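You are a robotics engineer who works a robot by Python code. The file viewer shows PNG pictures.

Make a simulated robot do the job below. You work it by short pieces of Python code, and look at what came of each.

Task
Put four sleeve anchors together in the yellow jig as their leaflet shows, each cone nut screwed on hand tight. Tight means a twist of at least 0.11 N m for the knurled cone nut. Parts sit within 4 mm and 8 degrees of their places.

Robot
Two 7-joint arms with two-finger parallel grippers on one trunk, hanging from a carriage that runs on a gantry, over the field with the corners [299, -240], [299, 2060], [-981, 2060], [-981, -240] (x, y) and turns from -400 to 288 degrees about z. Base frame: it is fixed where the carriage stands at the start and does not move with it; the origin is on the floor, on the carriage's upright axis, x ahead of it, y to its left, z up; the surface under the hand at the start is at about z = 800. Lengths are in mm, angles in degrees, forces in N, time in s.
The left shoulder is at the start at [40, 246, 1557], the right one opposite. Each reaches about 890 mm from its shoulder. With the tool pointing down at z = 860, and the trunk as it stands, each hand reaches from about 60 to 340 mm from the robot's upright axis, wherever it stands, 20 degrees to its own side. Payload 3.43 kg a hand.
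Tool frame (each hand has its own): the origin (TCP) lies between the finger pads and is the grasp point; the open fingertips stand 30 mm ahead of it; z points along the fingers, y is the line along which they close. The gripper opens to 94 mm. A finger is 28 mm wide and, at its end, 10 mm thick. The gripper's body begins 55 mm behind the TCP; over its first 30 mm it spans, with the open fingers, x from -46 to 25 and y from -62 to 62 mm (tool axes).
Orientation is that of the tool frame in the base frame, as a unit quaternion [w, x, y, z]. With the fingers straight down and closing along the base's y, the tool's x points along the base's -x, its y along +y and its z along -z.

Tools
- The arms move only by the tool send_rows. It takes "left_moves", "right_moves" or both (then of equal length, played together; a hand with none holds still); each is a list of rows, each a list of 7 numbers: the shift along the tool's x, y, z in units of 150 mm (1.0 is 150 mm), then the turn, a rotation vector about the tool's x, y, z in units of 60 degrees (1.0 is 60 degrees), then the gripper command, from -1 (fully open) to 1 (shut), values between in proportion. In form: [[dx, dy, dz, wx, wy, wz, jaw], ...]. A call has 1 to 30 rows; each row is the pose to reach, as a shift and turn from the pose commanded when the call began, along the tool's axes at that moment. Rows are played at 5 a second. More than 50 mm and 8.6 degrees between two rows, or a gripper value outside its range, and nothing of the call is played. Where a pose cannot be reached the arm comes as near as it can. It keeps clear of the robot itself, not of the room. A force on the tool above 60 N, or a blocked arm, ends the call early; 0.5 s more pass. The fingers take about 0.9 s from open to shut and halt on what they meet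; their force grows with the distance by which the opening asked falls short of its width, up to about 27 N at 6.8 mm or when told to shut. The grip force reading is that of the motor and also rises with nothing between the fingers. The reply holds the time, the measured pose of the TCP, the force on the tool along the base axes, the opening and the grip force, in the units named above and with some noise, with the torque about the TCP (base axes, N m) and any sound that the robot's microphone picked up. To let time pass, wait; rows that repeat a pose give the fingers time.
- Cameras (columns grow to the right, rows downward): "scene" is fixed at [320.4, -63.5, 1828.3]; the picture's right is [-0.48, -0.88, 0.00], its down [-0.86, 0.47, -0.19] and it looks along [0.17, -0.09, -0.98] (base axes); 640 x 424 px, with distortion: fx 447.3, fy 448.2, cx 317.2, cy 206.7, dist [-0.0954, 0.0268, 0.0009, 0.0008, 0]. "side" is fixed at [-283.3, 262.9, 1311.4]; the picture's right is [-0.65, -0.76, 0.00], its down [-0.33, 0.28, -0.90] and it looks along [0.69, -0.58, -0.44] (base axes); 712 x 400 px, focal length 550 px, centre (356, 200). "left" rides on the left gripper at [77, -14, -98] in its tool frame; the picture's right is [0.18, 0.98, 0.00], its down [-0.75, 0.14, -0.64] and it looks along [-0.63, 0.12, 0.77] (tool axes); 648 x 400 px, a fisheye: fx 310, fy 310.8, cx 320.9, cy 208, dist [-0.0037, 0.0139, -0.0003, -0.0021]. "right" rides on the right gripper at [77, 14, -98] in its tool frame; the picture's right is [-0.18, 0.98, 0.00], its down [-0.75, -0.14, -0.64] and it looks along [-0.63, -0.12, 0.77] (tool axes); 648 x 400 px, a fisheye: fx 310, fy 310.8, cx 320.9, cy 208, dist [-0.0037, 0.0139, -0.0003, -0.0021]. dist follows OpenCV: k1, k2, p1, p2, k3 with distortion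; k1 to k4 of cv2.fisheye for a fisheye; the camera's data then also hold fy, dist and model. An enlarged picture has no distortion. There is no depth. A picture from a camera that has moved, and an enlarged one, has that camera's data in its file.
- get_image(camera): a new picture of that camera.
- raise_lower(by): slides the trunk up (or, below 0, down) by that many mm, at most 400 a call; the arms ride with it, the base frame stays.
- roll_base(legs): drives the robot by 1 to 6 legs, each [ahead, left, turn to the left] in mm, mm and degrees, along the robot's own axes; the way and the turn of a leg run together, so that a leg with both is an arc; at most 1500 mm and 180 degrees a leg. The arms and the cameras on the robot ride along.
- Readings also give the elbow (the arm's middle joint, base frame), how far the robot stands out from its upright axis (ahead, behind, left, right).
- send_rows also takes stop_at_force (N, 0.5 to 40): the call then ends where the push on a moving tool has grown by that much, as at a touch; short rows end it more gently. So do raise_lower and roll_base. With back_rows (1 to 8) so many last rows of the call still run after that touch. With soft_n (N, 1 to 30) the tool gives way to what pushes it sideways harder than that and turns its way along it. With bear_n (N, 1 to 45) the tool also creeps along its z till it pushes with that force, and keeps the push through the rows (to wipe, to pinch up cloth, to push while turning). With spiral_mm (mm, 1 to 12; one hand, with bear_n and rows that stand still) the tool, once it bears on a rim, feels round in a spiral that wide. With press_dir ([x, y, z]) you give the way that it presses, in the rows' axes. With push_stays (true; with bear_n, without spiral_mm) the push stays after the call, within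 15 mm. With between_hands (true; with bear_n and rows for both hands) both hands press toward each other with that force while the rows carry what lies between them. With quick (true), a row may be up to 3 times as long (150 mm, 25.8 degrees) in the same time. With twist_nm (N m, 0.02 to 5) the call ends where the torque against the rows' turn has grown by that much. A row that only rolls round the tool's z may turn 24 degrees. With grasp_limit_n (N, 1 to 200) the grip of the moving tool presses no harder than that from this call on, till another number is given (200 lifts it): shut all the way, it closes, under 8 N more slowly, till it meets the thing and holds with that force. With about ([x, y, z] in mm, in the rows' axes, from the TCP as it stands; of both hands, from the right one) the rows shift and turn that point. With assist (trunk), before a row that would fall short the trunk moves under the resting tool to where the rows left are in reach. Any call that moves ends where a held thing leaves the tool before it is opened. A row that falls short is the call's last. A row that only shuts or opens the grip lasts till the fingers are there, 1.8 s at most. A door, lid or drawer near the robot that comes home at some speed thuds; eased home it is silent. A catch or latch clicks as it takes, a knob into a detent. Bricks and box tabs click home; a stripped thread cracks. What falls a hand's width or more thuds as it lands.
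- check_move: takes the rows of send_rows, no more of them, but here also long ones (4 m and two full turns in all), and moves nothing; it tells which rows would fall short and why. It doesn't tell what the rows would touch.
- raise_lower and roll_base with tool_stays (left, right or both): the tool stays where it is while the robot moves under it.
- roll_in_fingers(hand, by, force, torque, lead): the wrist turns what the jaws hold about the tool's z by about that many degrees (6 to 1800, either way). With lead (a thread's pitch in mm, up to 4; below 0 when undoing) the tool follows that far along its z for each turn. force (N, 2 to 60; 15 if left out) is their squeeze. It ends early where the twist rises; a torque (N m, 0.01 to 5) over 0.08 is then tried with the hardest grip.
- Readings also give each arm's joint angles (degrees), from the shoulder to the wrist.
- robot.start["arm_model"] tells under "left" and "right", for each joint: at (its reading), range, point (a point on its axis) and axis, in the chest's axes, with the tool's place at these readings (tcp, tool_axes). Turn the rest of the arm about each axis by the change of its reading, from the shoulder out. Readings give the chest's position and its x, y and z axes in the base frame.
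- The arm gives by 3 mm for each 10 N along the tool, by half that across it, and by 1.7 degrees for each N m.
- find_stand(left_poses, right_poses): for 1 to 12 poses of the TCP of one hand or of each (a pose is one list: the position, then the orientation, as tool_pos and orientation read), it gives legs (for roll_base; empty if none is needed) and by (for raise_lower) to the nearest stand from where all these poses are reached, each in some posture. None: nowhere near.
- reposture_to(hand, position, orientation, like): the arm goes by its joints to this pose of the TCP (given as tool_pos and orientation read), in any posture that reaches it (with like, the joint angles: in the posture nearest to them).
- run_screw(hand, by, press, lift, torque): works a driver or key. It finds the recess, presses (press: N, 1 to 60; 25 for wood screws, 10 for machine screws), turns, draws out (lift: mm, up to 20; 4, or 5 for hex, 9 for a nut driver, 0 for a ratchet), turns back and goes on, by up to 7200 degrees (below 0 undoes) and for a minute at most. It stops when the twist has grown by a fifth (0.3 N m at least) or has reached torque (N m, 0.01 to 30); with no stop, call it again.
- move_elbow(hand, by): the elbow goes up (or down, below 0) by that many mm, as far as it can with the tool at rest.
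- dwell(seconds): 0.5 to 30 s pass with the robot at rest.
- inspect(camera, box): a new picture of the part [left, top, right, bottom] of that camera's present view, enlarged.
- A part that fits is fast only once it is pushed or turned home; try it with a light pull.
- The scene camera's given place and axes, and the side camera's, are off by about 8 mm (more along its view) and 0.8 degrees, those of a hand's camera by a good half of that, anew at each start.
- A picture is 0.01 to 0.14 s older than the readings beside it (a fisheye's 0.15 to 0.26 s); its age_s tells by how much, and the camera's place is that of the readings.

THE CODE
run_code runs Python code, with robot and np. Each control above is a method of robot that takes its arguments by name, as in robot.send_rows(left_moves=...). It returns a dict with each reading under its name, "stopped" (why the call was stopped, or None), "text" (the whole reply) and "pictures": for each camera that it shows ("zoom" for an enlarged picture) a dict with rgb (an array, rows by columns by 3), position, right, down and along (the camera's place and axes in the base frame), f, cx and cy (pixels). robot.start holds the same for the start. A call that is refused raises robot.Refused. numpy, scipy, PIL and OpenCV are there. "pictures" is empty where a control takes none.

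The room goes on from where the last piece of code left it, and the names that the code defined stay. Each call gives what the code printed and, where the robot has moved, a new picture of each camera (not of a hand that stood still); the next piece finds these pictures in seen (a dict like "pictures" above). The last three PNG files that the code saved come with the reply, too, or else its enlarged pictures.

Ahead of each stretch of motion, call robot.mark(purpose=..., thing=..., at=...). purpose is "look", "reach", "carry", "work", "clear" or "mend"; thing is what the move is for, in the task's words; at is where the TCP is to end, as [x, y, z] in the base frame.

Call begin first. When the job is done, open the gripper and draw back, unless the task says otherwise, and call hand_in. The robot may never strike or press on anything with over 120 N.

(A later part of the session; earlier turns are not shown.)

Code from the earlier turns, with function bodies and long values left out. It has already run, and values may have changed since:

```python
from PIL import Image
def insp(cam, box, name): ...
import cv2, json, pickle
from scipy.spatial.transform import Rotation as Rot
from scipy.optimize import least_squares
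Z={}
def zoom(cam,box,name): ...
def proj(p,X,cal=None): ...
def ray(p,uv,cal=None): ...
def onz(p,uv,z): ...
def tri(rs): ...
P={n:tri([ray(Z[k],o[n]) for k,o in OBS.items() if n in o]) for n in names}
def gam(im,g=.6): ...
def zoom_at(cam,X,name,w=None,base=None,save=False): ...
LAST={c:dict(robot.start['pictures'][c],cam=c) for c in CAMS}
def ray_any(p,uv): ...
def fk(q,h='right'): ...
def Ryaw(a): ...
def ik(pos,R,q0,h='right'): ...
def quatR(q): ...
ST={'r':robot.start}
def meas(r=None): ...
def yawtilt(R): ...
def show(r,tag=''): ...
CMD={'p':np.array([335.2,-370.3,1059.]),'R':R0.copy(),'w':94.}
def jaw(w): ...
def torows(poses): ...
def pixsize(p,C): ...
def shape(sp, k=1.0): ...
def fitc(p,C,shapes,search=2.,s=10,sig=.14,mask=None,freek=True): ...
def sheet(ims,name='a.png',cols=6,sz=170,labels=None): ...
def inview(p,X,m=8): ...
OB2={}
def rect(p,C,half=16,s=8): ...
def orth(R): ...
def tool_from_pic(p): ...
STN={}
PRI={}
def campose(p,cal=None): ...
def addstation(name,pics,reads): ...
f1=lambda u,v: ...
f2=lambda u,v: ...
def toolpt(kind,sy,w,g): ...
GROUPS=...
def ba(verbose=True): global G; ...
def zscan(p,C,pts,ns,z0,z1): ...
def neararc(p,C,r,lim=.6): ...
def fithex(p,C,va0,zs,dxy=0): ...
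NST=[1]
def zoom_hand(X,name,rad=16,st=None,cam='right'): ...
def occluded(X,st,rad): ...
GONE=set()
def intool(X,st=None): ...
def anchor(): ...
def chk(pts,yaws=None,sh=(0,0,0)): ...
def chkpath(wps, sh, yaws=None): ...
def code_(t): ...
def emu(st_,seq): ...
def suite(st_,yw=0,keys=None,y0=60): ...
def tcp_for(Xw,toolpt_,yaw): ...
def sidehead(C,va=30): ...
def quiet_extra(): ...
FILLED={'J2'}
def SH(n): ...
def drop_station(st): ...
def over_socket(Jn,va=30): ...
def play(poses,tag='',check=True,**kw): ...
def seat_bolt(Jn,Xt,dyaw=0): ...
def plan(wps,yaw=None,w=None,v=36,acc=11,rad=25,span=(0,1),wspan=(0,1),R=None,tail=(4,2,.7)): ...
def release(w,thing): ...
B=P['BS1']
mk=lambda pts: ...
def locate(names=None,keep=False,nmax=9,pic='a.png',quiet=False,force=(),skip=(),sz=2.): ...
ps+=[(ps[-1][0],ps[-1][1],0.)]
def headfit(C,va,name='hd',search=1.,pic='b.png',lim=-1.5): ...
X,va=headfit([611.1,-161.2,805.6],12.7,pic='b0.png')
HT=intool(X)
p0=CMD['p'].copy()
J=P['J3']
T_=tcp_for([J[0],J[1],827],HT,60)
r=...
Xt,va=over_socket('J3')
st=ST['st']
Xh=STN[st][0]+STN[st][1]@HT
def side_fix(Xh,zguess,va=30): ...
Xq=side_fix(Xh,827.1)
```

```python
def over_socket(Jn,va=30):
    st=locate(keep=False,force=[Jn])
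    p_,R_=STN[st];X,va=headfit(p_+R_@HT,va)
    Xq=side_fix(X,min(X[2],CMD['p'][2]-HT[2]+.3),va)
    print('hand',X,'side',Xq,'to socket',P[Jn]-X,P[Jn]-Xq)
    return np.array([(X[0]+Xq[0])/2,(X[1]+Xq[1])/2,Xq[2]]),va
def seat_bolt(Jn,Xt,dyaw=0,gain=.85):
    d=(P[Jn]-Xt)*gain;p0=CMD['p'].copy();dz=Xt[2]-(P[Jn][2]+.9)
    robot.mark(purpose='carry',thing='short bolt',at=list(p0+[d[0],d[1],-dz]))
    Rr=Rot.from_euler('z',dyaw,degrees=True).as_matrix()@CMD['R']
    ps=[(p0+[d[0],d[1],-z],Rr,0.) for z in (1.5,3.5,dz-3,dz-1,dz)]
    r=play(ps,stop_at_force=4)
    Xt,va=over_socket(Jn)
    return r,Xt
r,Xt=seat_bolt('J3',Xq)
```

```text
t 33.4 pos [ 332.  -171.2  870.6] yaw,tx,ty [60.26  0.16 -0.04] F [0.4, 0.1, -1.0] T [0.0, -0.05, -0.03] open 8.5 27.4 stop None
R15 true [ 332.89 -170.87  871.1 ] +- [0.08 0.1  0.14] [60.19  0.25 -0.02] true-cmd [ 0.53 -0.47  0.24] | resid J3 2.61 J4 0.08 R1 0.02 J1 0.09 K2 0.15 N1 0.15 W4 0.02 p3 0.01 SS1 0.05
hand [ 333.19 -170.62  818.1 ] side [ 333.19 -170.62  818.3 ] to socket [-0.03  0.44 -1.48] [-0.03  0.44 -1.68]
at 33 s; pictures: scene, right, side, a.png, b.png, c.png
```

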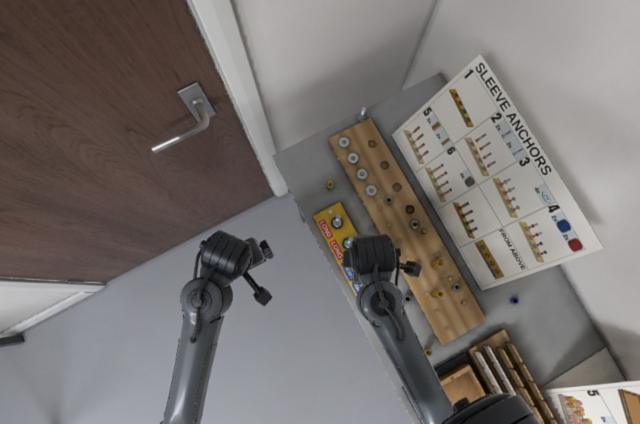

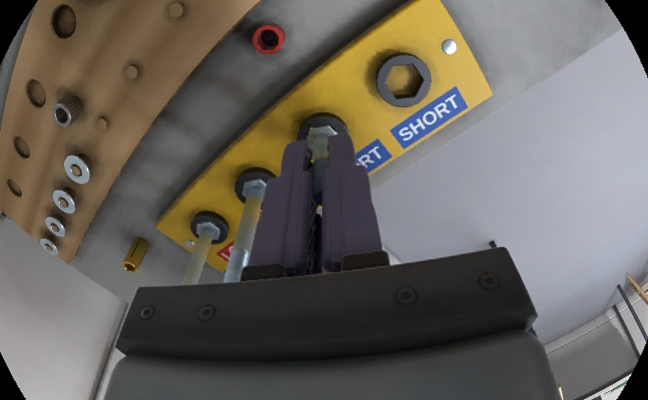

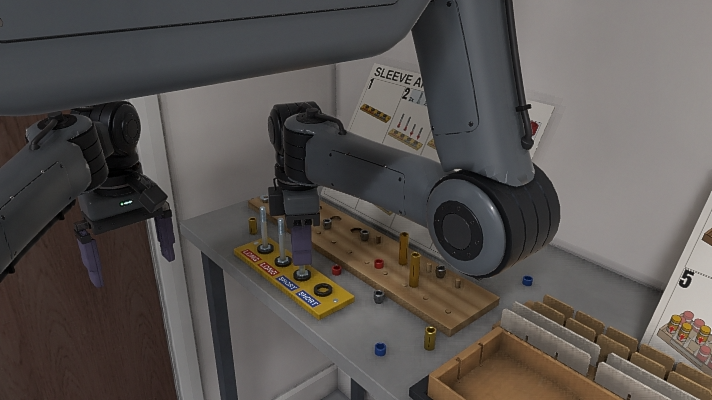

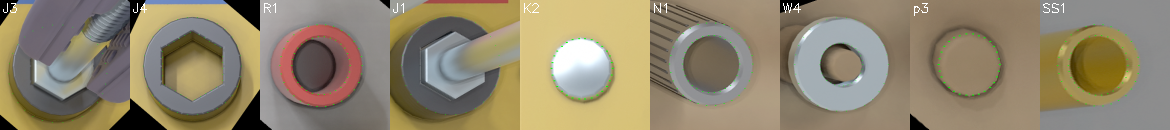

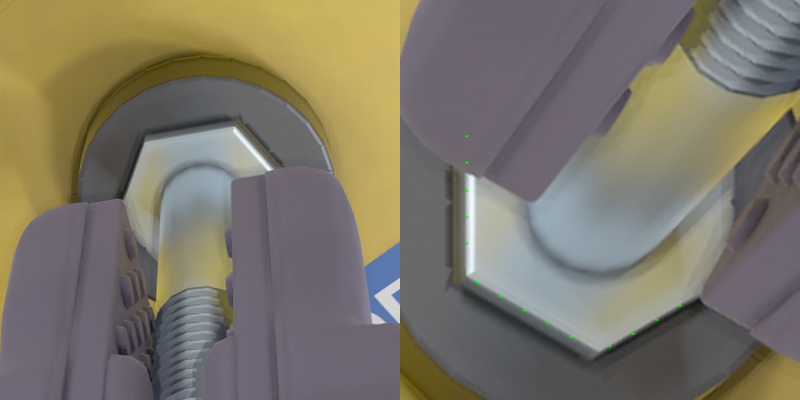

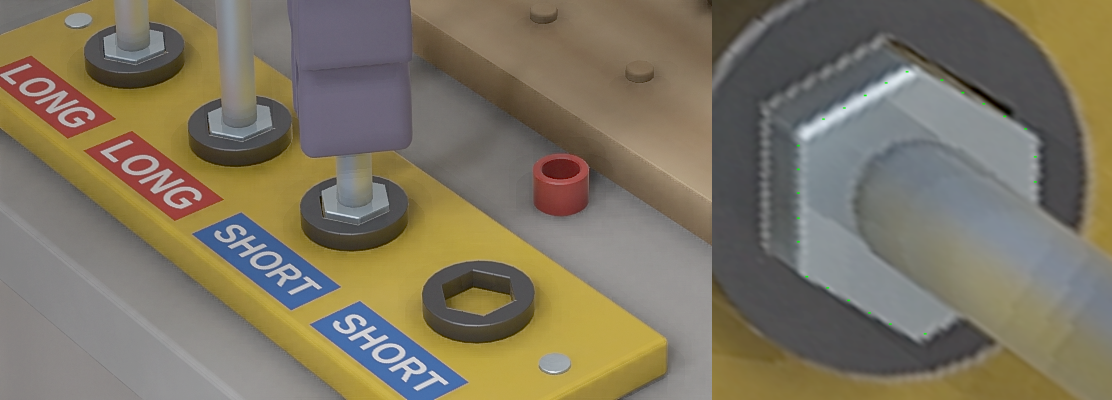

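```python
_plan=plan
def plan(*a,**k):
    k.setdefault('tail',(4,2,.8,.2,.03));return _plan(*a,**k)
FILLED.add('J3')
p0=CMD['p']+[0,.2,-.6]
robot.mark(purpose='clear',thing='short bolt',at=list(p0))
r=play([(p0,CMD['R'],0.),(p0,CMD['R'],28.)],check=False)
CMD['p']=CMD['p']+[.4,-.4,.2]
B=P['BS2']
robot.mark(purpose='reach',thing='short bolt',at=[B[0],B[1],858])
r=play(plan([[p0[0],p0[1],912],[362,-235,915],[B[0],B[1],905],[B[0],B[1],866]],yaw=60-24.7,w=30,rad=[9,40,22],span=(.2,.8)))
st=locate()
q=zoom_hand(B,st+'BS2',10,st);X,kk,vis=fitc(q,B,[4.],freek=True);print('tip',X,kk,intool(X),B)
Xh,va=headfit([X[0],X[1],805.6],5.3);print(Xh,va,fithex(Z[st+'hd'],Xh,5.3,[805.6]))
```

```text
t 34.3 pos [ 331.7 -170.8  870.6] yaw,tx,ty [60.26  0.16 -0.04] F [0.5, 0.1, -0.3] T [0.01, -0.02, 0.03] open 27.5 0.1 stop None
 t 38.6 pos [ 642.9 -346.7  865.8] yaw,tx,ty [35.28  0.22  0.07] F [0.3, -0.2, -0.5] T [-0.02, -0.03, 0.02] open 29.6 0.0 stop None
R16 true [ 643.23 -346.52  866.6 ] +- [0.11 0.23 0.28] [35.24  0.17  0.09] true-cmd [0.31 0.72 0.6 ] | resid W1 0.11 W2 0.01 W3 0.10
tip [ 643.23 -347.33  856.17] 0.99360490372036 [ 0.46 -0.7  10.43] [ 642.91 -347.25  856.17]
[ 643.26 -347.55  805.6 ] 5.3 [  0.24 805.6    5.3 ]
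at 39 s; pictures: scene, right, side, a.png, b.png
```

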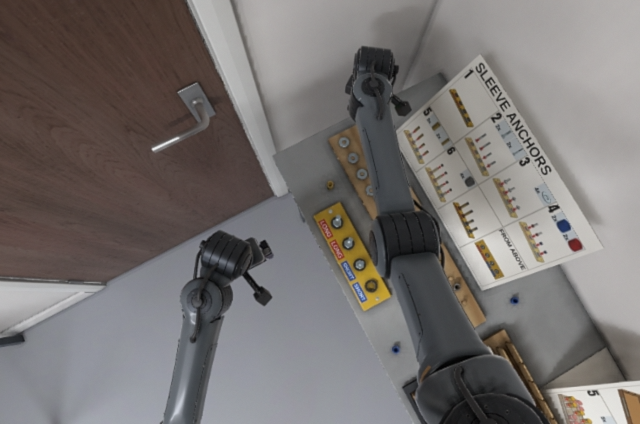

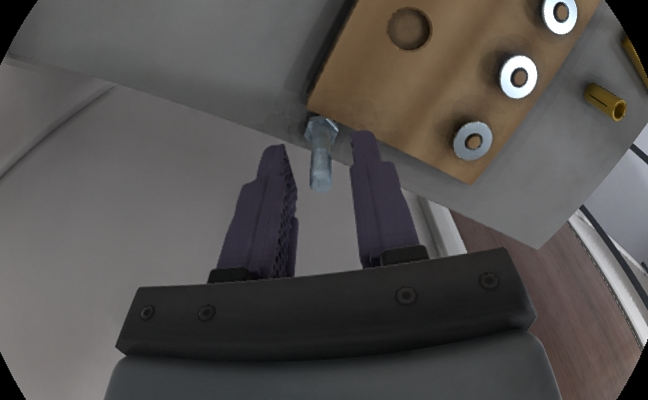

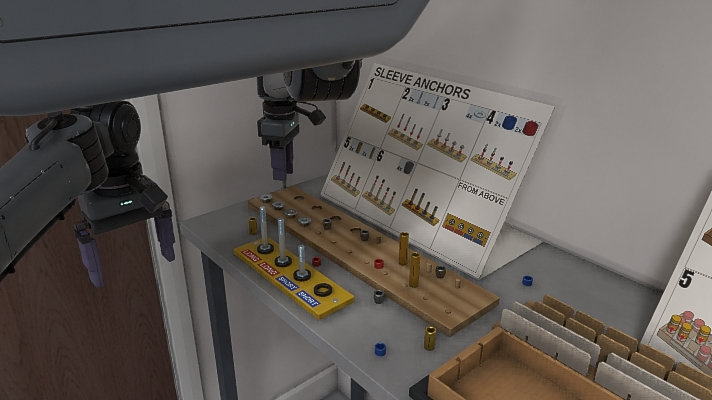

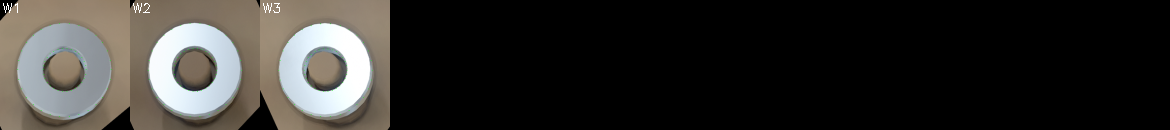

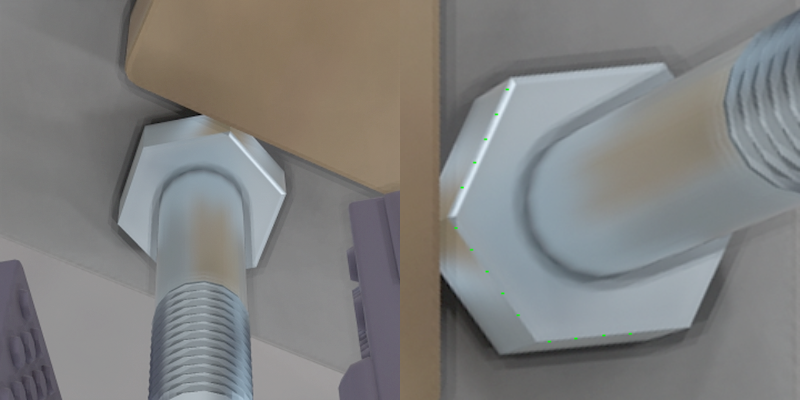

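```python
zoom('side',[260,225,400,305],'a');zoom('side',[180,150,560,380],'b');zoom('scene',[290,150,450,330],'c')
```

```text
at 39 s; pictures: a.png, b.png, c.png
```

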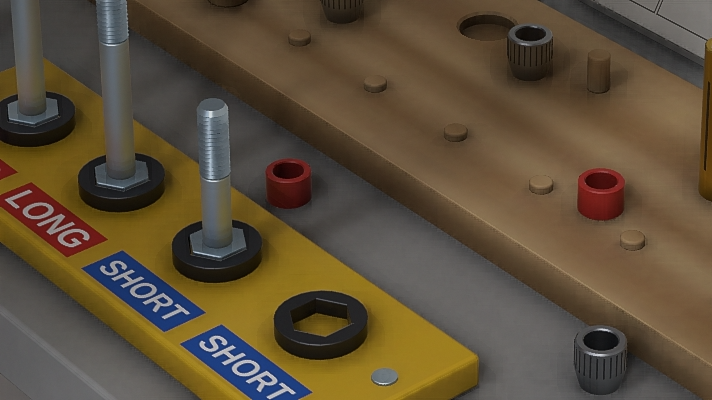

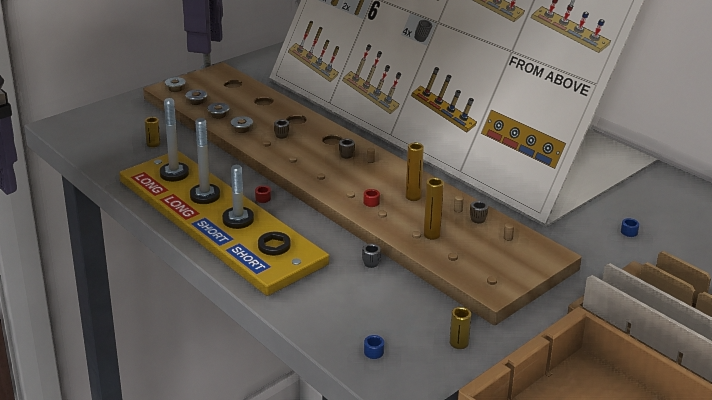

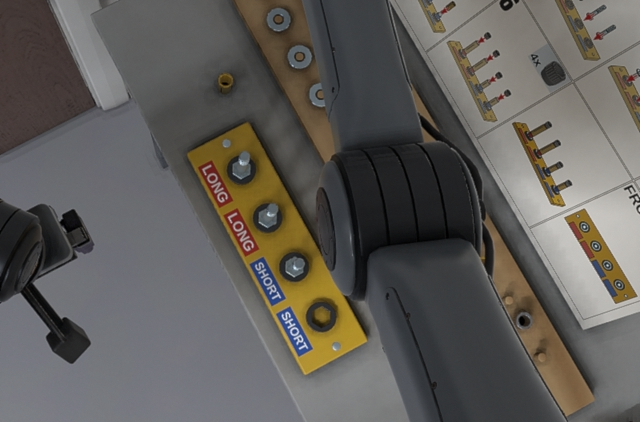

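```python
c_=onz(Z['a'],(289,168),P['R1'][2]);Xn,kk,vis=fitc(Z['a'],c_,SH('R1'));print('R1 was',P['R1'],'now',Xn);P['R1']=Xn
for k in OB2: OB2[k].pop('R1',None)
GROUPS[5]=['B1','B2']
d=(X+Xh)[:2]/2-STN[st][0][:2]
robot.mark(purpose='reach',thing='short bolt',at=[B[0],B[1],858])
ps=plan([CMD['p']+[d[0]*.8,d[1]*.8,-7.7]],w=20,acc=5);ps+=[(ps[-1][0],ps[-1][1],0.)]
r=play(ps);GONE.add('BS2')
st=locate(pic=None,sz=.8)
X,va=headfit([X[0],X[1],805.6],5.3,pic='b0.png');HT=intool(X);print(X,va,HT)
assert 7<r['right_opening']<11 and np.abs(HT[:2]).max()<1.2
anchor();p0=CMD['p'].copy();J=P['J4']
T_=tcp_for([J[0],J[1],827],HT,60)
robot.mark(purpose='carry',thing='short bolt',at=list(T_-[0,0,9.4]))
r=play(plan([[p0[0],p0[1],908],[318,-228,905],[T_[0],T_[1],900],T_],yaw=60,rad=[22,40,10],span=(.1,.6)))
Xt,va=over_socket('J4')
```

```text
R1 was [ 318.65 -229.7   809.9 ] now [ 361.91 -220.58  809.9 ]
 t 39.9 pos [ 642.2 -347.4  857.6] yaw,tx,ty [35.28  0.18  0.18] F [-0.8, -0.7, 0.4] T [0.0, 0.02, -0.01] open 8.8 27.1 stop None
R17 true [ 642.89 -347.4   858.52] +- [0.1  0.26 0.32] [35.26  0.2   0.18] true-cmd [-0.04  0.58  0.22] | resid W1 0.04 W2 0.05
[ 643.45 -347.91  805.6 ] 5.3 [-0.19 -0.98 52.92]
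 t 44.4 pos [ 278.  -170.6  878.9] yaw,tx,ty [59.75  0.06 -0.1 ] F [-0.1, 1.3, 0.1] T [0.01, -0.01, 0.0] open 9.0 26.9 stop None
R18 true [ 279.14 -170.9   879.07] +- [0.09 0.1  0.08] [59.76  0.15 -0.24] true-cmd [ 0.84 -0.94 -0.85] | resid J4 0.04 K2 0.19 R1 0.07 J2 0.06 B1 0.45 J1 0.06 N2 0.04 p4 0.17 N1 0.24
hand [ 279.71 -170.75  826.16] side [ 279.34 -171.23  825.79] to socket [-0.46  0.47 -9.54] [-0.09  0.95 -9.17]
at 44 s; pictures: scene, right, side, a.png, b.png, c.png
```

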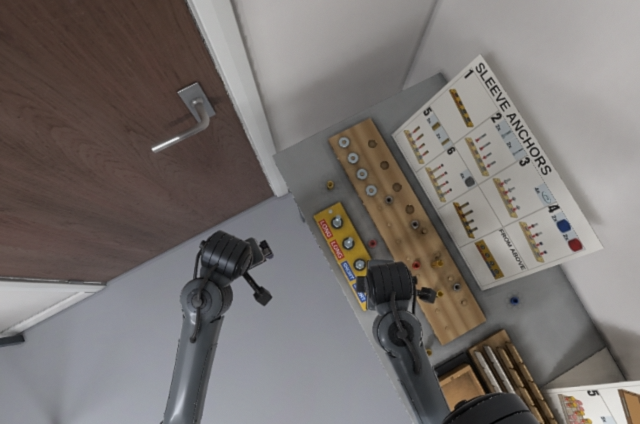

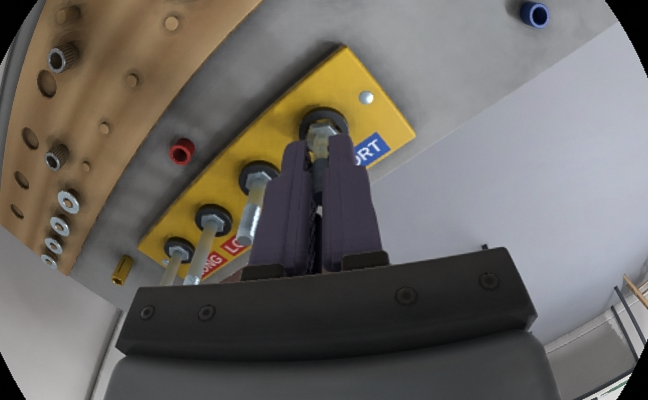

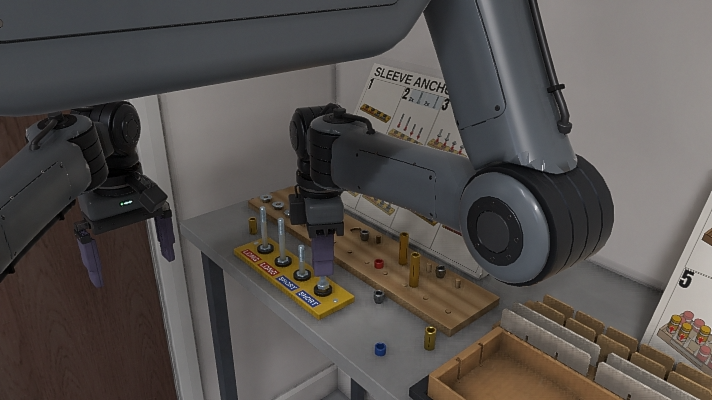

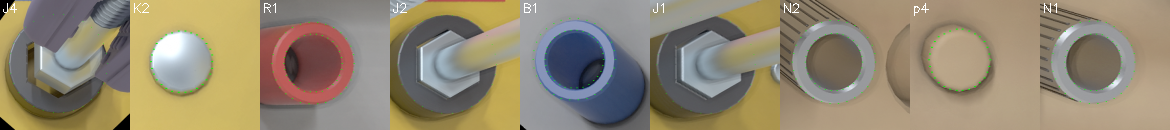

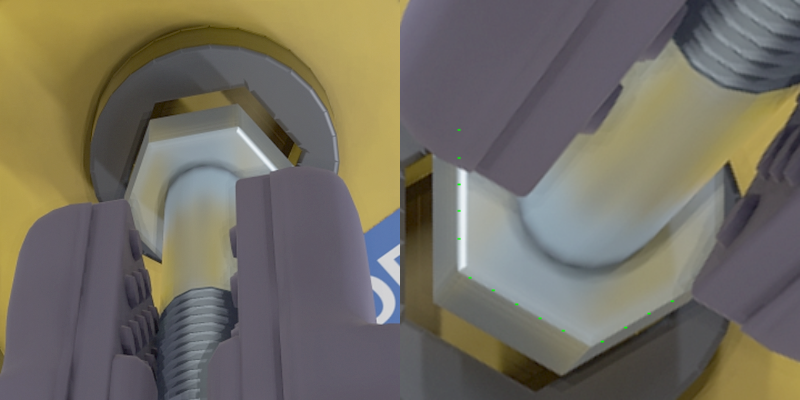

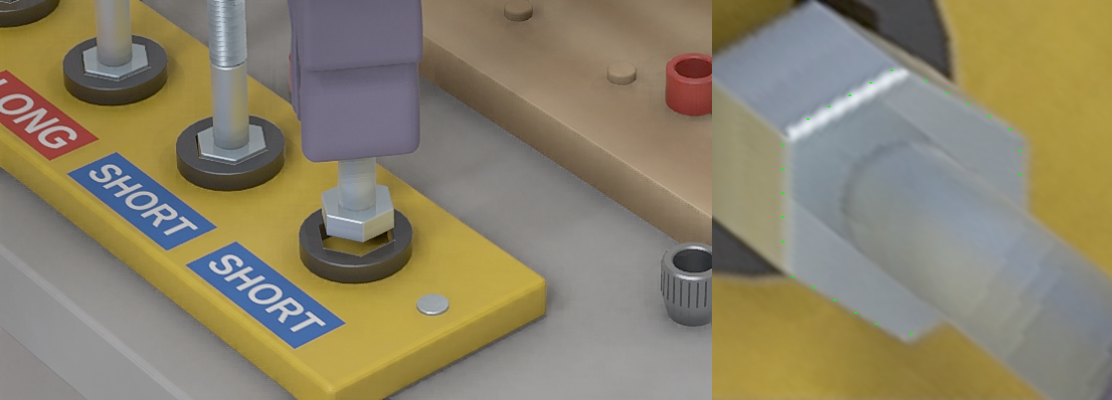

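```python
r,Xt=seat_bolt('J4',Xt)
```

```text
t 45.7 pos [ 277.9 -169.2  871.1] yaw,tx,ty [59.59  0.06 -0.1 ] F [1.1, 0.1, -1.9] T [-0.01, 0.02, 0.01] open 9.0 26.7 stop None
R19 true [ 278.49 -170.05  872.38] +- [0.1  0.11 0.07] [59.83  0.13 -0.16] true-cmd [ 0.41 -0.69  0.73] | resid J4 2.16 K2 0.17 R1 0.08 J2 0.12 B1 0.16 J1 0.13 p4 0.09 N1 0.23 p3 0.06
hand [ 278.98 -169.93  819.46] side [ 278.91 -170.02  818.76] to socket [ 0.27 -0.35 -2.84] [ 0.34 -0.26 -2.15]
at 46 s; pictures: scene, right, side, a.png, b.png, c.png
```

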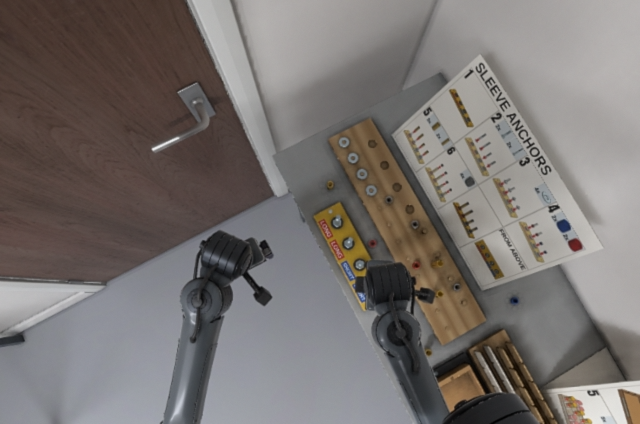

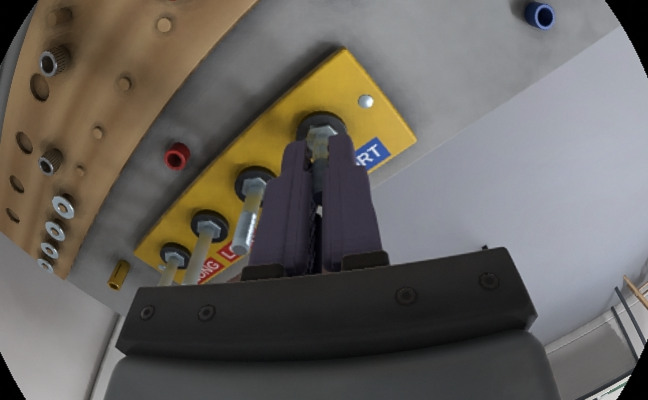

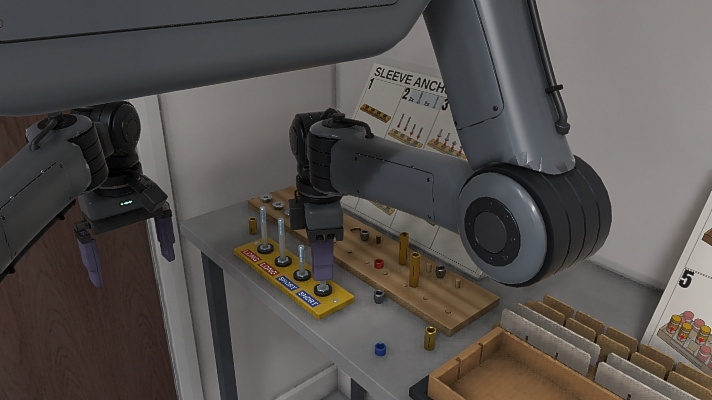

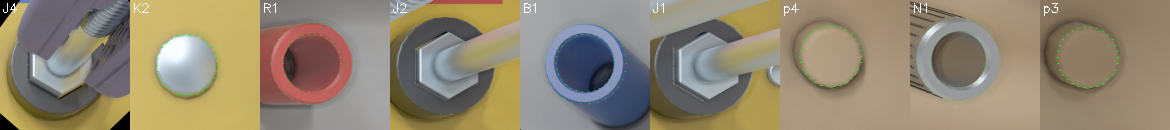

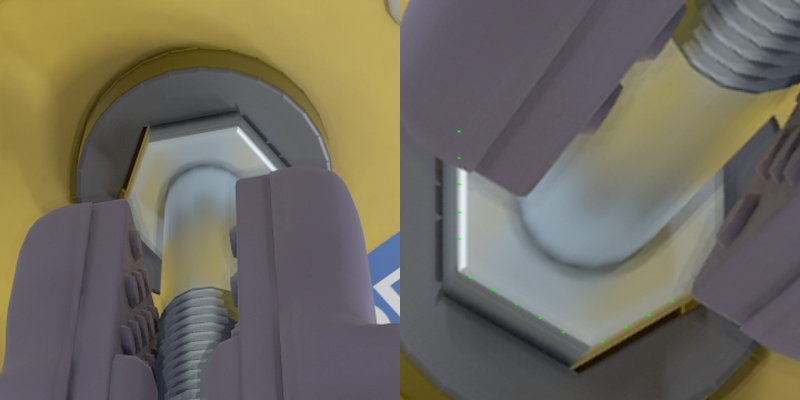

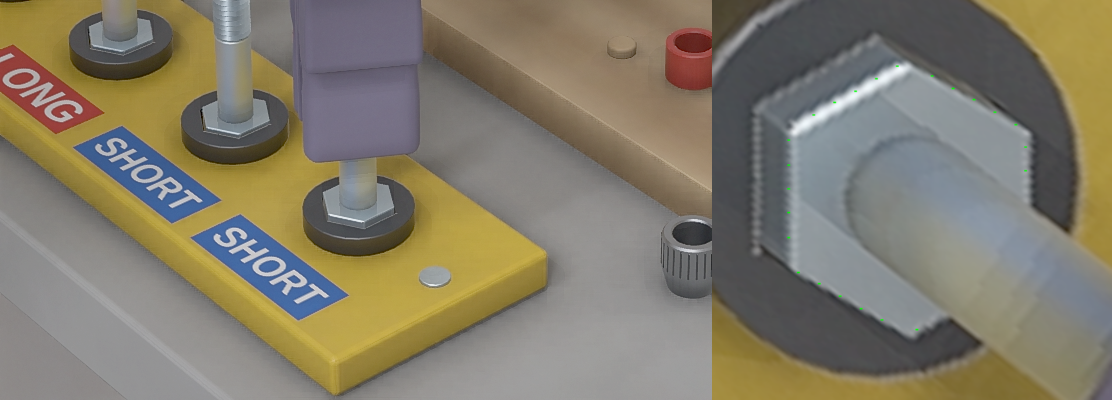

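```python
FILLED.add('J4')
p0=CMD['p']+[.2,-.2,-1.0]
robot.mark(purpose='clear',thing='short bolt',at=list(p0))
r=play([(p0,CMD['R'],0.),(p0,CMD['R'],28.)],check=False)
CMD['p']=CMD['p']+[.4,-.5,0]
for yw in (35,45,52):
    print(yw,chk([[279,-170,910],[330,-235,915],[601,-275,900],[601,-275,849],[601,-275,900],[441,-170,938],[441,-170,847],[441,-170,938],[387,-170,938],[387,-170,847],[387,-170,938],[333,-170,912],[333,-170,847],[333,-170,912],[279,-170,912],[279,-170,847]],[yw]*16)[:200])
```

```text
t 46.6 pos [ 278.4 -168.6  870.7] yaw,tx,ty [60.16  0.21 -0.14] F [0.5, 0.8, 0.3] T [-0.03, 0.0, 0.0] open 27.6 0.0 stop None
35 every row is in reach
45 every row is in reach
52 every row is in reach
at 47 s; pictures: scene, right, side
```

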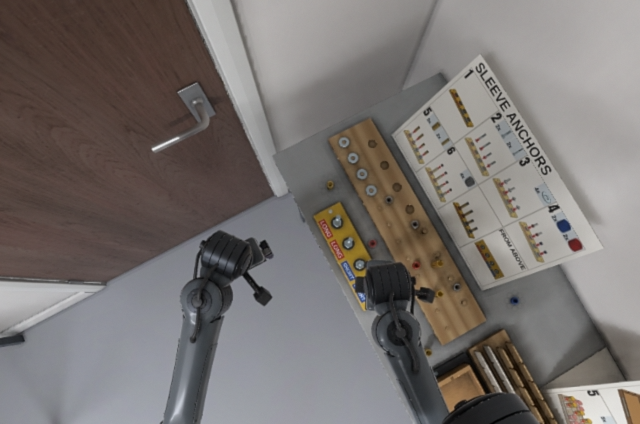

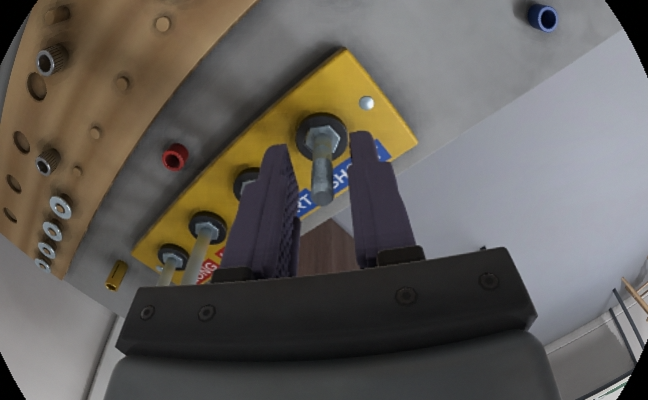

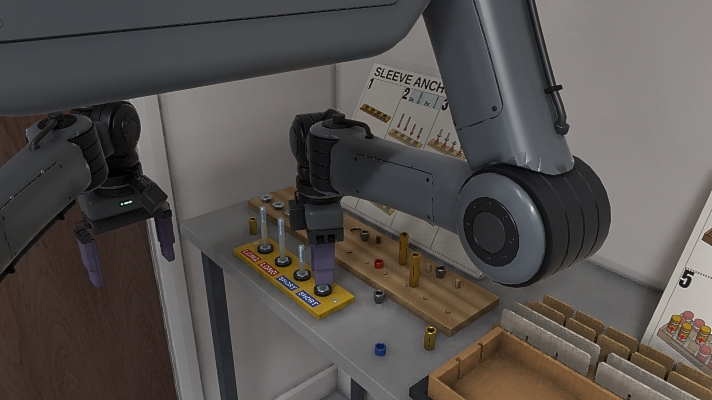

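```python
YW=42
B=P['W1'];p0=CMD['p'].copy()
robot.mark(purpose='reach',thing='washer',at=[B[0],B[1],849])
r=play(plan([[p0[0],p0[1],912],[315,-238,912],[B[0],B[1],885],[B[0],B[1],857]],yaw=YW,w=34,rad=[9,40,20],span=(.2,.8),wspan=(.2,.8)))
st=locate(force=['W1'])
print('W1 in tool',intool(P['W1']))
TZ={1:893.7,2:893.7,3:868.2,4:868.2}
def tips(ks=(1,2,3,4),pic='b.png'):
    ims=[];lb=[]
    for i in ks:
        C=P.get('T%d'%i,np.array([*P['J%d'%i][:2],TZ[i]]));rs=[]
        for cam in('scene','side'):
            q=zoom_at(cam,C,'tip');X,kk,vis=fitc(q,C,[3.95],search=1.5,freek=False);rs.append(ray(q,proj(q,X)));ims.append(vis);lb.append('%s T%d'%(cam,i))
        Xt=tri(rs);c,d=rs[0];gap=np.linalg.norm(np.cross(Xt-c,d))*2
        print('T%d'%i,Xt,'gap %.2f'%gap,'from socket',Xt[:2]-P['J%d'%i][:2]);P['T%d'%i]=Xt
    sheet(ims,pic,cols=8,sz=150,labels=lb)
tips()
```

```text
t 50.9 pos [ 601.9 -273.8  856.8] yaw,tx,ty [41.94  0.11  0.04] F [0.3, -0.1, -0.1] T [0.02, -0.04, 0.01] open 34.0 0.0 stop None
R20 true [ 602.05 -274.05  856.8 ] +- [0.08 0.1  0.15] [41.93  0.11  0.13] true-cmd [ 0.16  0.59 -0.2 ] | resid W1 0.05 W2 0.02 SS1 0.04 K1 0.06
W1 in tool [ 0.5  -0.43 33.85]
T1 [ 441.49 -170.41  893.97] gap 0.03 from socket [ 0.49 -0.36]
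T2 [ 388.02 -170.89  893.58] gap 0.10 from socket [ 0.94 -0.79]
T3 [ 333.44 -171.41  867.77] gap 0.85 from socket [ 0.27 -1.22]
T4 [ 280.29 -171.57  866.96] gap 0.73 from socket [ 1.04 -1.29]
at 51 s; pictures: scene, right, side, a.png, b.png
```

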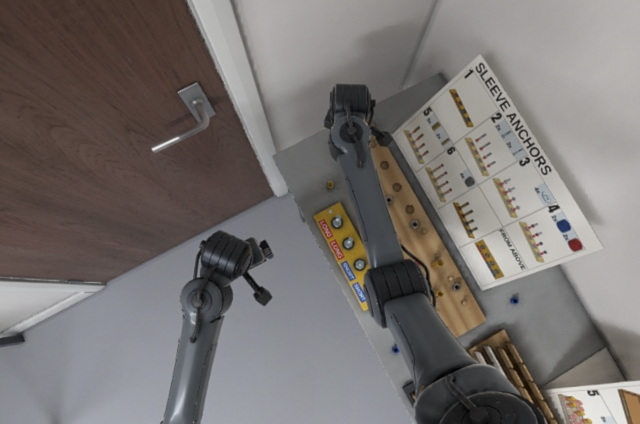

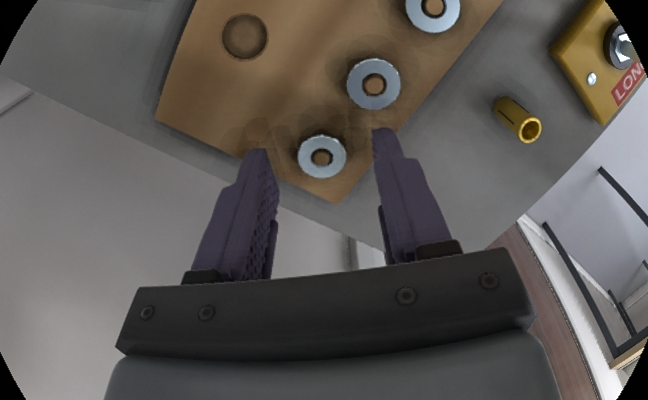

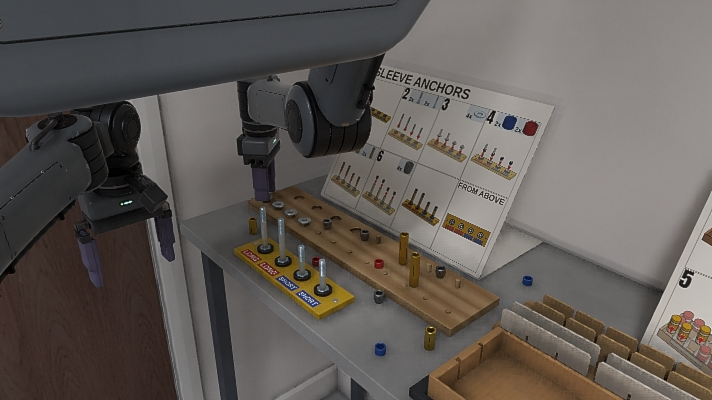

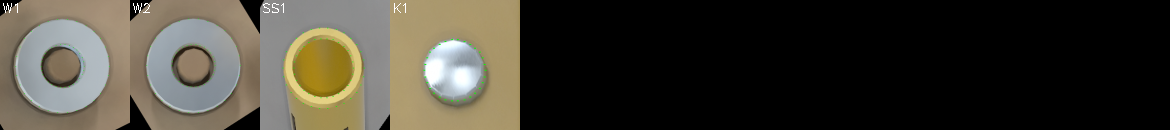

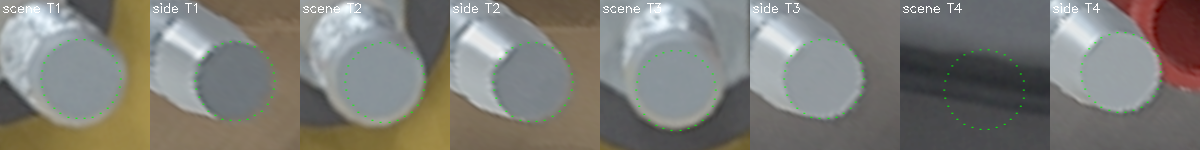

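```python
def tips(ks=(1,2,3,4),pic='b.png',cams=('scene','side')):
    ims=[];lb=[]
    for i in ks:
        C=np.array([*P['J%d'%i][:2],TZ[i]]);rs=[]
        for cam in cams:
            q=zoom_at(cam,C,'tip')
            X,kk,vis=fitc(q,C-[0,0,.5*(cam=='scene')],[3.95,5.] if cam=='scene' else [3.95],search=1.5,freek=False,sig=.12);rs.append(ray(q,proj(q,X)));ims.append(vis);lb.append('%s T%d'%(cam,i))
        Xt=tri(rs);c,d=rs[0];gap=np.linalg.norm(np.cross(Xt-c,d))*2
        print('T%d'%i,Xt,'gap %.2f'%gap,'from socket',Xt[:2]-P['J%d'%i][:2]);P['T%d'%i]=Xt
    sheet(ims,pic,cols=6,sz=200,labels=lb)
tips((1,2,3))
```

```text
T1 [ 441.2  -170.26  894.13] gap 0.06 from socket [ 0.2  -0.21]
T2 [ 387.06 -170.31  894.17] gap 0.06 from socket [-0.02 -0.21]
T3 [ 333.14 -170.63  868.12] gap 0.09 from socket [-0.02 -0.45]
at 51 s; pictures: b.png
```

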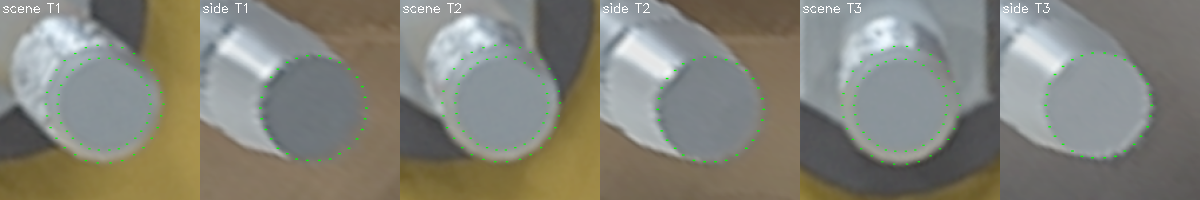

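```python
TZ={1:894.15,2:894.15,3:868.1,4:868.1}
def tipside(i):
    C=np.array([*P['J%d'%i][:2],TZ[i]]);q=zoom_at('side',C,'tip');X,kk,vis=fitc(q,C,[3.95],search=1.5,freek=False,sig=.12);return X
P['T4']=tipside(4);print(P['T4'],tipside(3),P['W1'])
def grip(n,ztip,thing,wpre,gain=.85,X=None,limit=None):
    X=P[n] if X is None else X
    p,R=STN[ST['st']];d=(X-p)*gain
    zt=np.clip(p[2]-CMD['p'][2],-.6,.6)      # what of the height error is lasting
    tgt=np.array([CMD['p'][0]+d[0],CMD['p'][1]+d[1],ztip+30-zt])
    robot.mark(purpose='reach',thing=thing,at=list(tgt))
    ps=plan([tgt],w=wpre,acc=5);ps+=[(ps[-1][0],ps[-1][1],0.)]
    r=play(ps);GONE.add(n)
    return r
def held(n,C,search=1.,pic='b.png',shapes=None):
    st=ST['st'];sh=shapes or SH(n);q=zoom_hand(C,st+'held',sh[0]+9,st)
    p,R=STN[st];w=ST['r']['right_opening']
    mk=lambda pts:np.abs(np.column_stack([pts,0*pts[:,0]])@R[:,1])<w/2-2
    X,kk,vis=fitc(q,C,sh,search=search,mask=mk,freek=True)
    if pic: Image.fromarray(np.hstack([gam(cv2.resize(q['rgb'],(400,400))),cv2.resize(vis,(400,400))])).save(pic)
    return X,kk
r=grip('W1',819.,'washer',29)
st=locate(sz=.8);X,kk=held('W1',P['W1']);PT=intool(X);print(X,kk,PT)
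q=zoom_at('side',P['W1'],'x');Image.fromarray(gam(q['rgb'])).save('c.png')
```

```text
[ 278.97 -170.12  868.1 ] [ 333.15 -170.68  868.1 ] [ 601.89 -274.64  822.94]
 t 52.4 pos [ 601.2 -274.8  848.3] yaw,tx,ty [41.94  0.11  0.04] F [-0.4, 0.3, 0.1] T [0.03, 0.02, 0.0] open 22.9 26.8 stop None
R21 true [ 601.5  -274.84  848.55] +- [0.08 0.14 0.2 ] [41.89  0.06  0.1 ] true-cmd [-0.25  0.3  -0.65] | resid W2 0.06 W3 0.23 SS1 0.10 K1 0.06
[ 601.84 -274.73  822.94] 0.9903822163254131 [-0.35 -0.2  25.61]
at 52 s; pictures: scene, right, side, a.png, b.png, c.png
```

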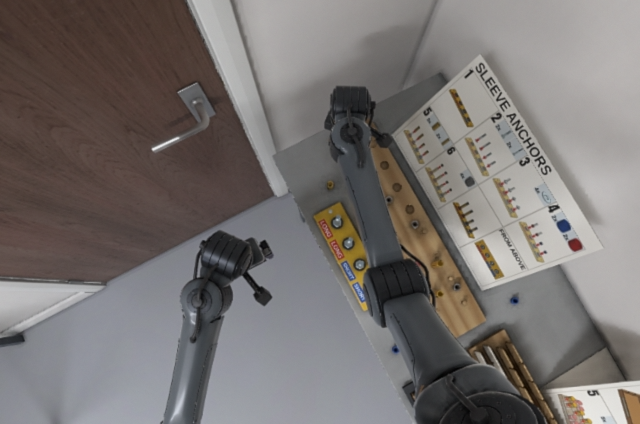

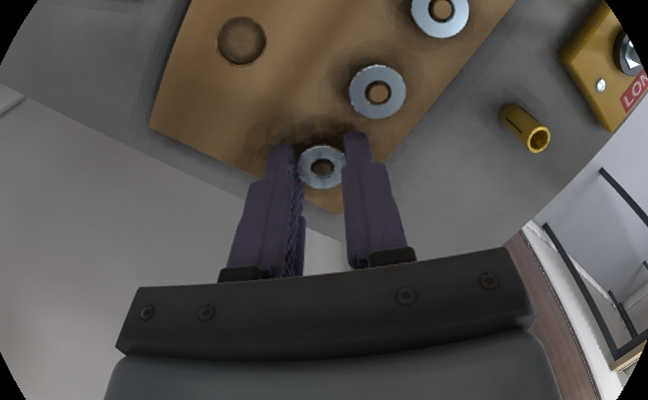

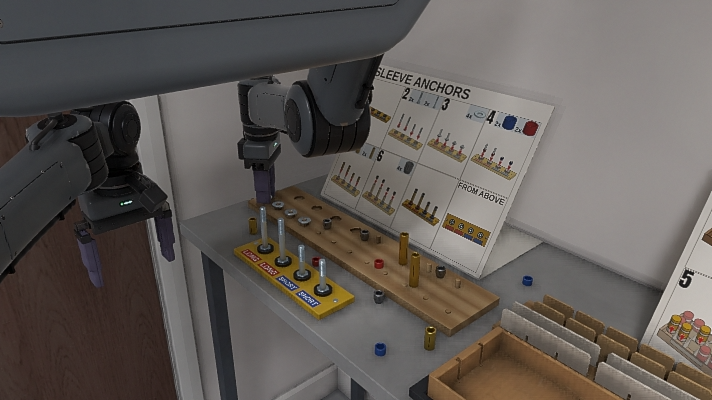

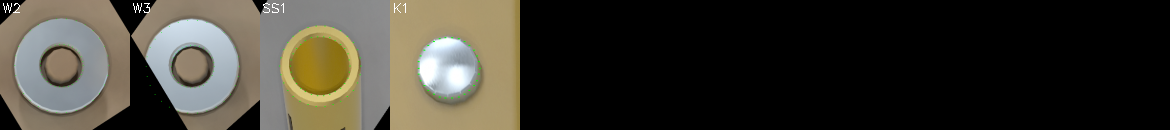

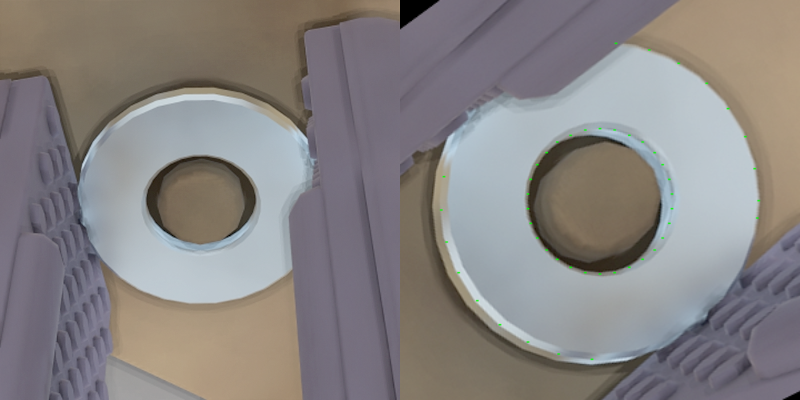

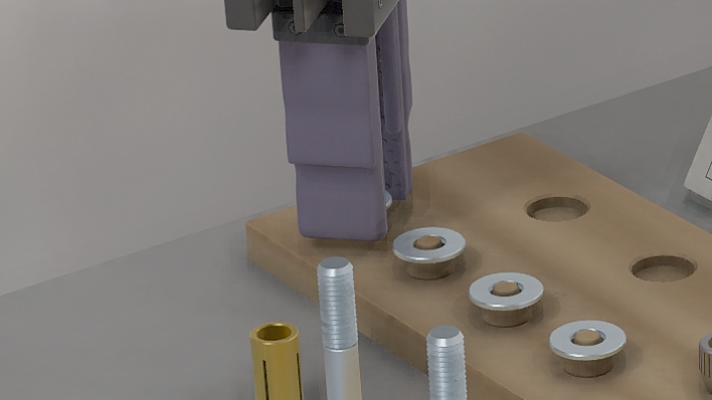

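```python
def hover(n,i,bottom,via,rad,thing,gap=4.,yaw=None,zend=None,span=(.1,.7)):
    # bottom: tool z of the part's lower face
    yaw=YW if yaw is None else yaw
    T=P['T%d'%i];T_=tcp_for(T,PT,yaw);T_[2]=T[2]+gap+bottom
    robot.mark(purpose='carry',thing=thing,at=[T_[0],T_[1],zend or T_[2]])
    wps=[[T_[0] if a[0] is None else a[0],T_[1] if a[1] is None else a[1],a[2]] for a in via]
    r=play(plan(wps+[T_],yaw=yaw,rad=rad,span=span))
    return aim(n,i)
def aim(n,i):
    st=locate();p,R=STN[st];X,kk=held(n,p+R@PT);d=P['T%d'%i]-X
    print('held top',X,'k %.3f'%kk,'in tool',intool(X),'was',PT,'to tip',d)
    q=zoom_at('side',P['T%d'%i],'x');Image.fromarray(gam(q['rgb'])).save('c.png')
    return d
anchor();p0=CMD['p'].copy()
d=hover('W1',1,PT[2]+1.8,[[p0[0],p0[1],885],[490,-202,942],[None,None,942]],[22,30,10],'washer',zend=848)
```

```text
t 55.5 pos [ 441.1 -170.8  927.1] yaw,tx,ty [41.94  0.11  0.04] F [0.0, -0.4, -0.3] T [0.03, 0.0, -0.02] open 22.9 27.0 stop None
R22 true [ 440.95 -170.71  926.48] +- [0.12 0.11 0.14] [41.91  0.12  0.12] true-cmd [ 0.15 -0.36  0.94] | resid J1 0.01 J2 0.08 W4 0.05 N1 0.02 W3 0.02 W2 0.06 K1 0.07 p1 0.05
held top [ 441.3  -170.58  900.87] k 0.990 in tool [-0.35 -0.21 25.61] was [-0.35 -0.2  25.61] to tip [-0.1   0.32 -6.74]
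at 56 s; pictures: scene, right, side, a.png, b.png, c.png
```

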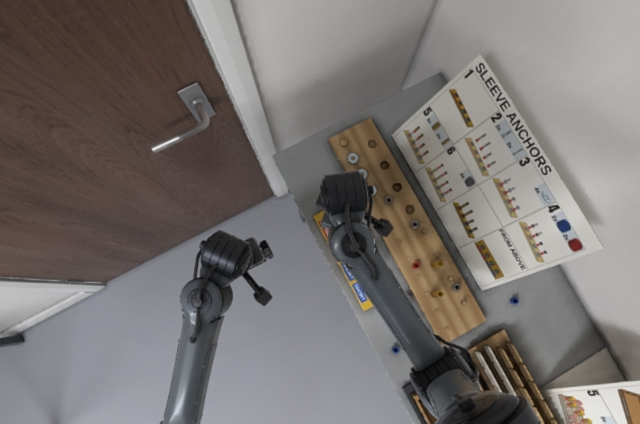

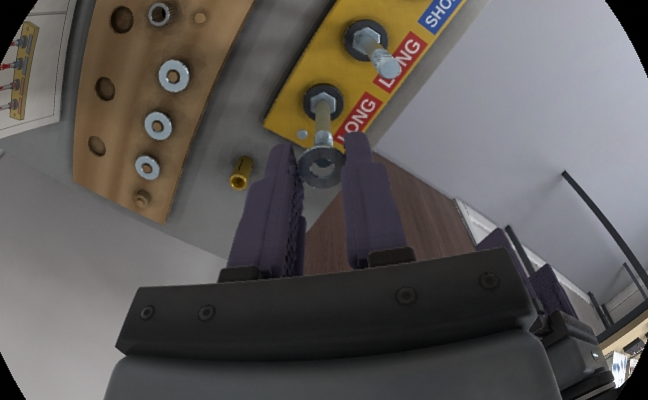

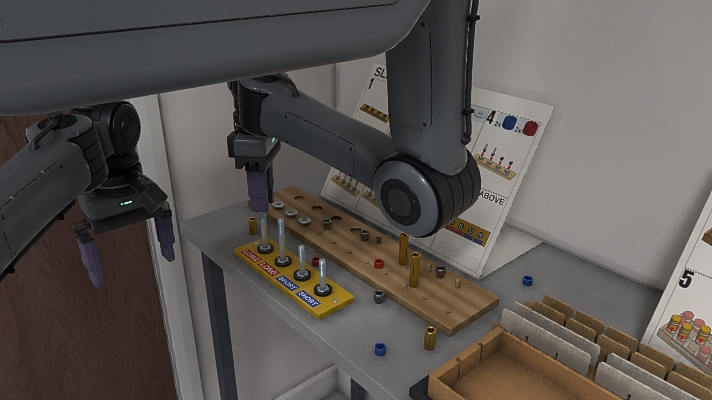

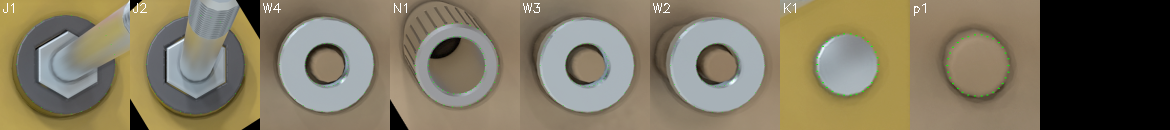

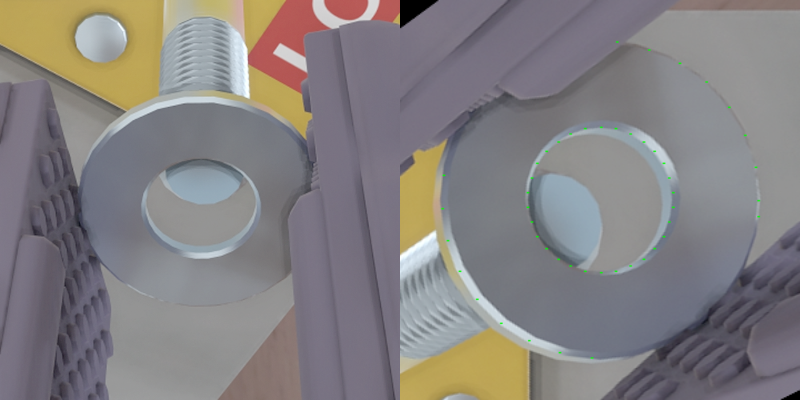

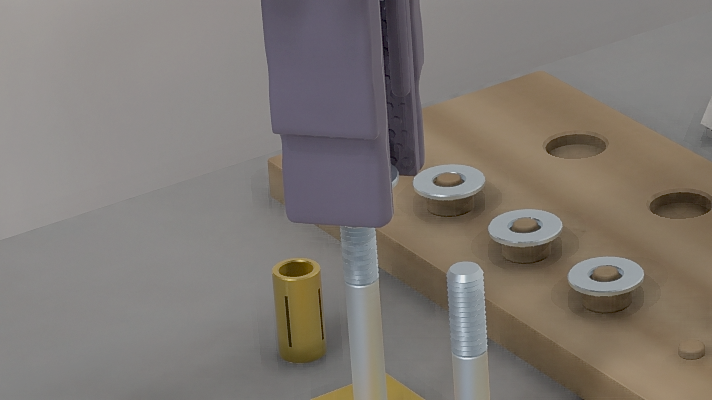

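```python
def slide(d,zend,thing,gain=.85,F=3.):
    p0=CMD['p']+[d[0]*gain,d[1]*gain,0];L=p0[2]-zend
    zs=[1.5,3.5,6,9]+list(np.linspace(14,L-3,max(2,int((L-17)/5)+1)))+[L-1,L] if L>22 else list(np.linspace(1.5,L,max(3,int(L/2.5))))
    robot.mark(purpose='carry',thing=thing,at=[p0[0],p0[1],zend])
    return play([(p0-[0,0,z],CMD['R'],0.) for z in zs],stop_at_force=F)
r=slide(d,847.8,'washer')
st=locate();p,R=STN[st];X,kk=held('W1',p+R@PT);print(X,kk,intool(X))
q=zoom_at('side',P['J1'],'x');Image.fromarray(gam(q['rgb'])).save('c.png')
```

```text
t 59.6 pos [ 439.2 -170.9  849. ] yaw,tx,ty [41.94  0.11  0.04] F [0.0, 0.5, 0.1] T [0.01, 0.0, 0.01] open 22.9 27.5 stop None
R23 true [ 440.49 -170.27  849.56] +- [0.09 0.07 0.12] [41.92  0.12  0.15] true-cmd [-0.23 -0.2   1.76] | resid J2 0.08 W4 0.03 W3 0.03 N1 0.05 W2 0.06 p1 0.04
[ 440.88 -170.13  823.95] 0.9949627370484713 [-0.39 -0.24 25.61]
at 60 s; pictures: scene, right, side, a.png, b.png, c.png
```

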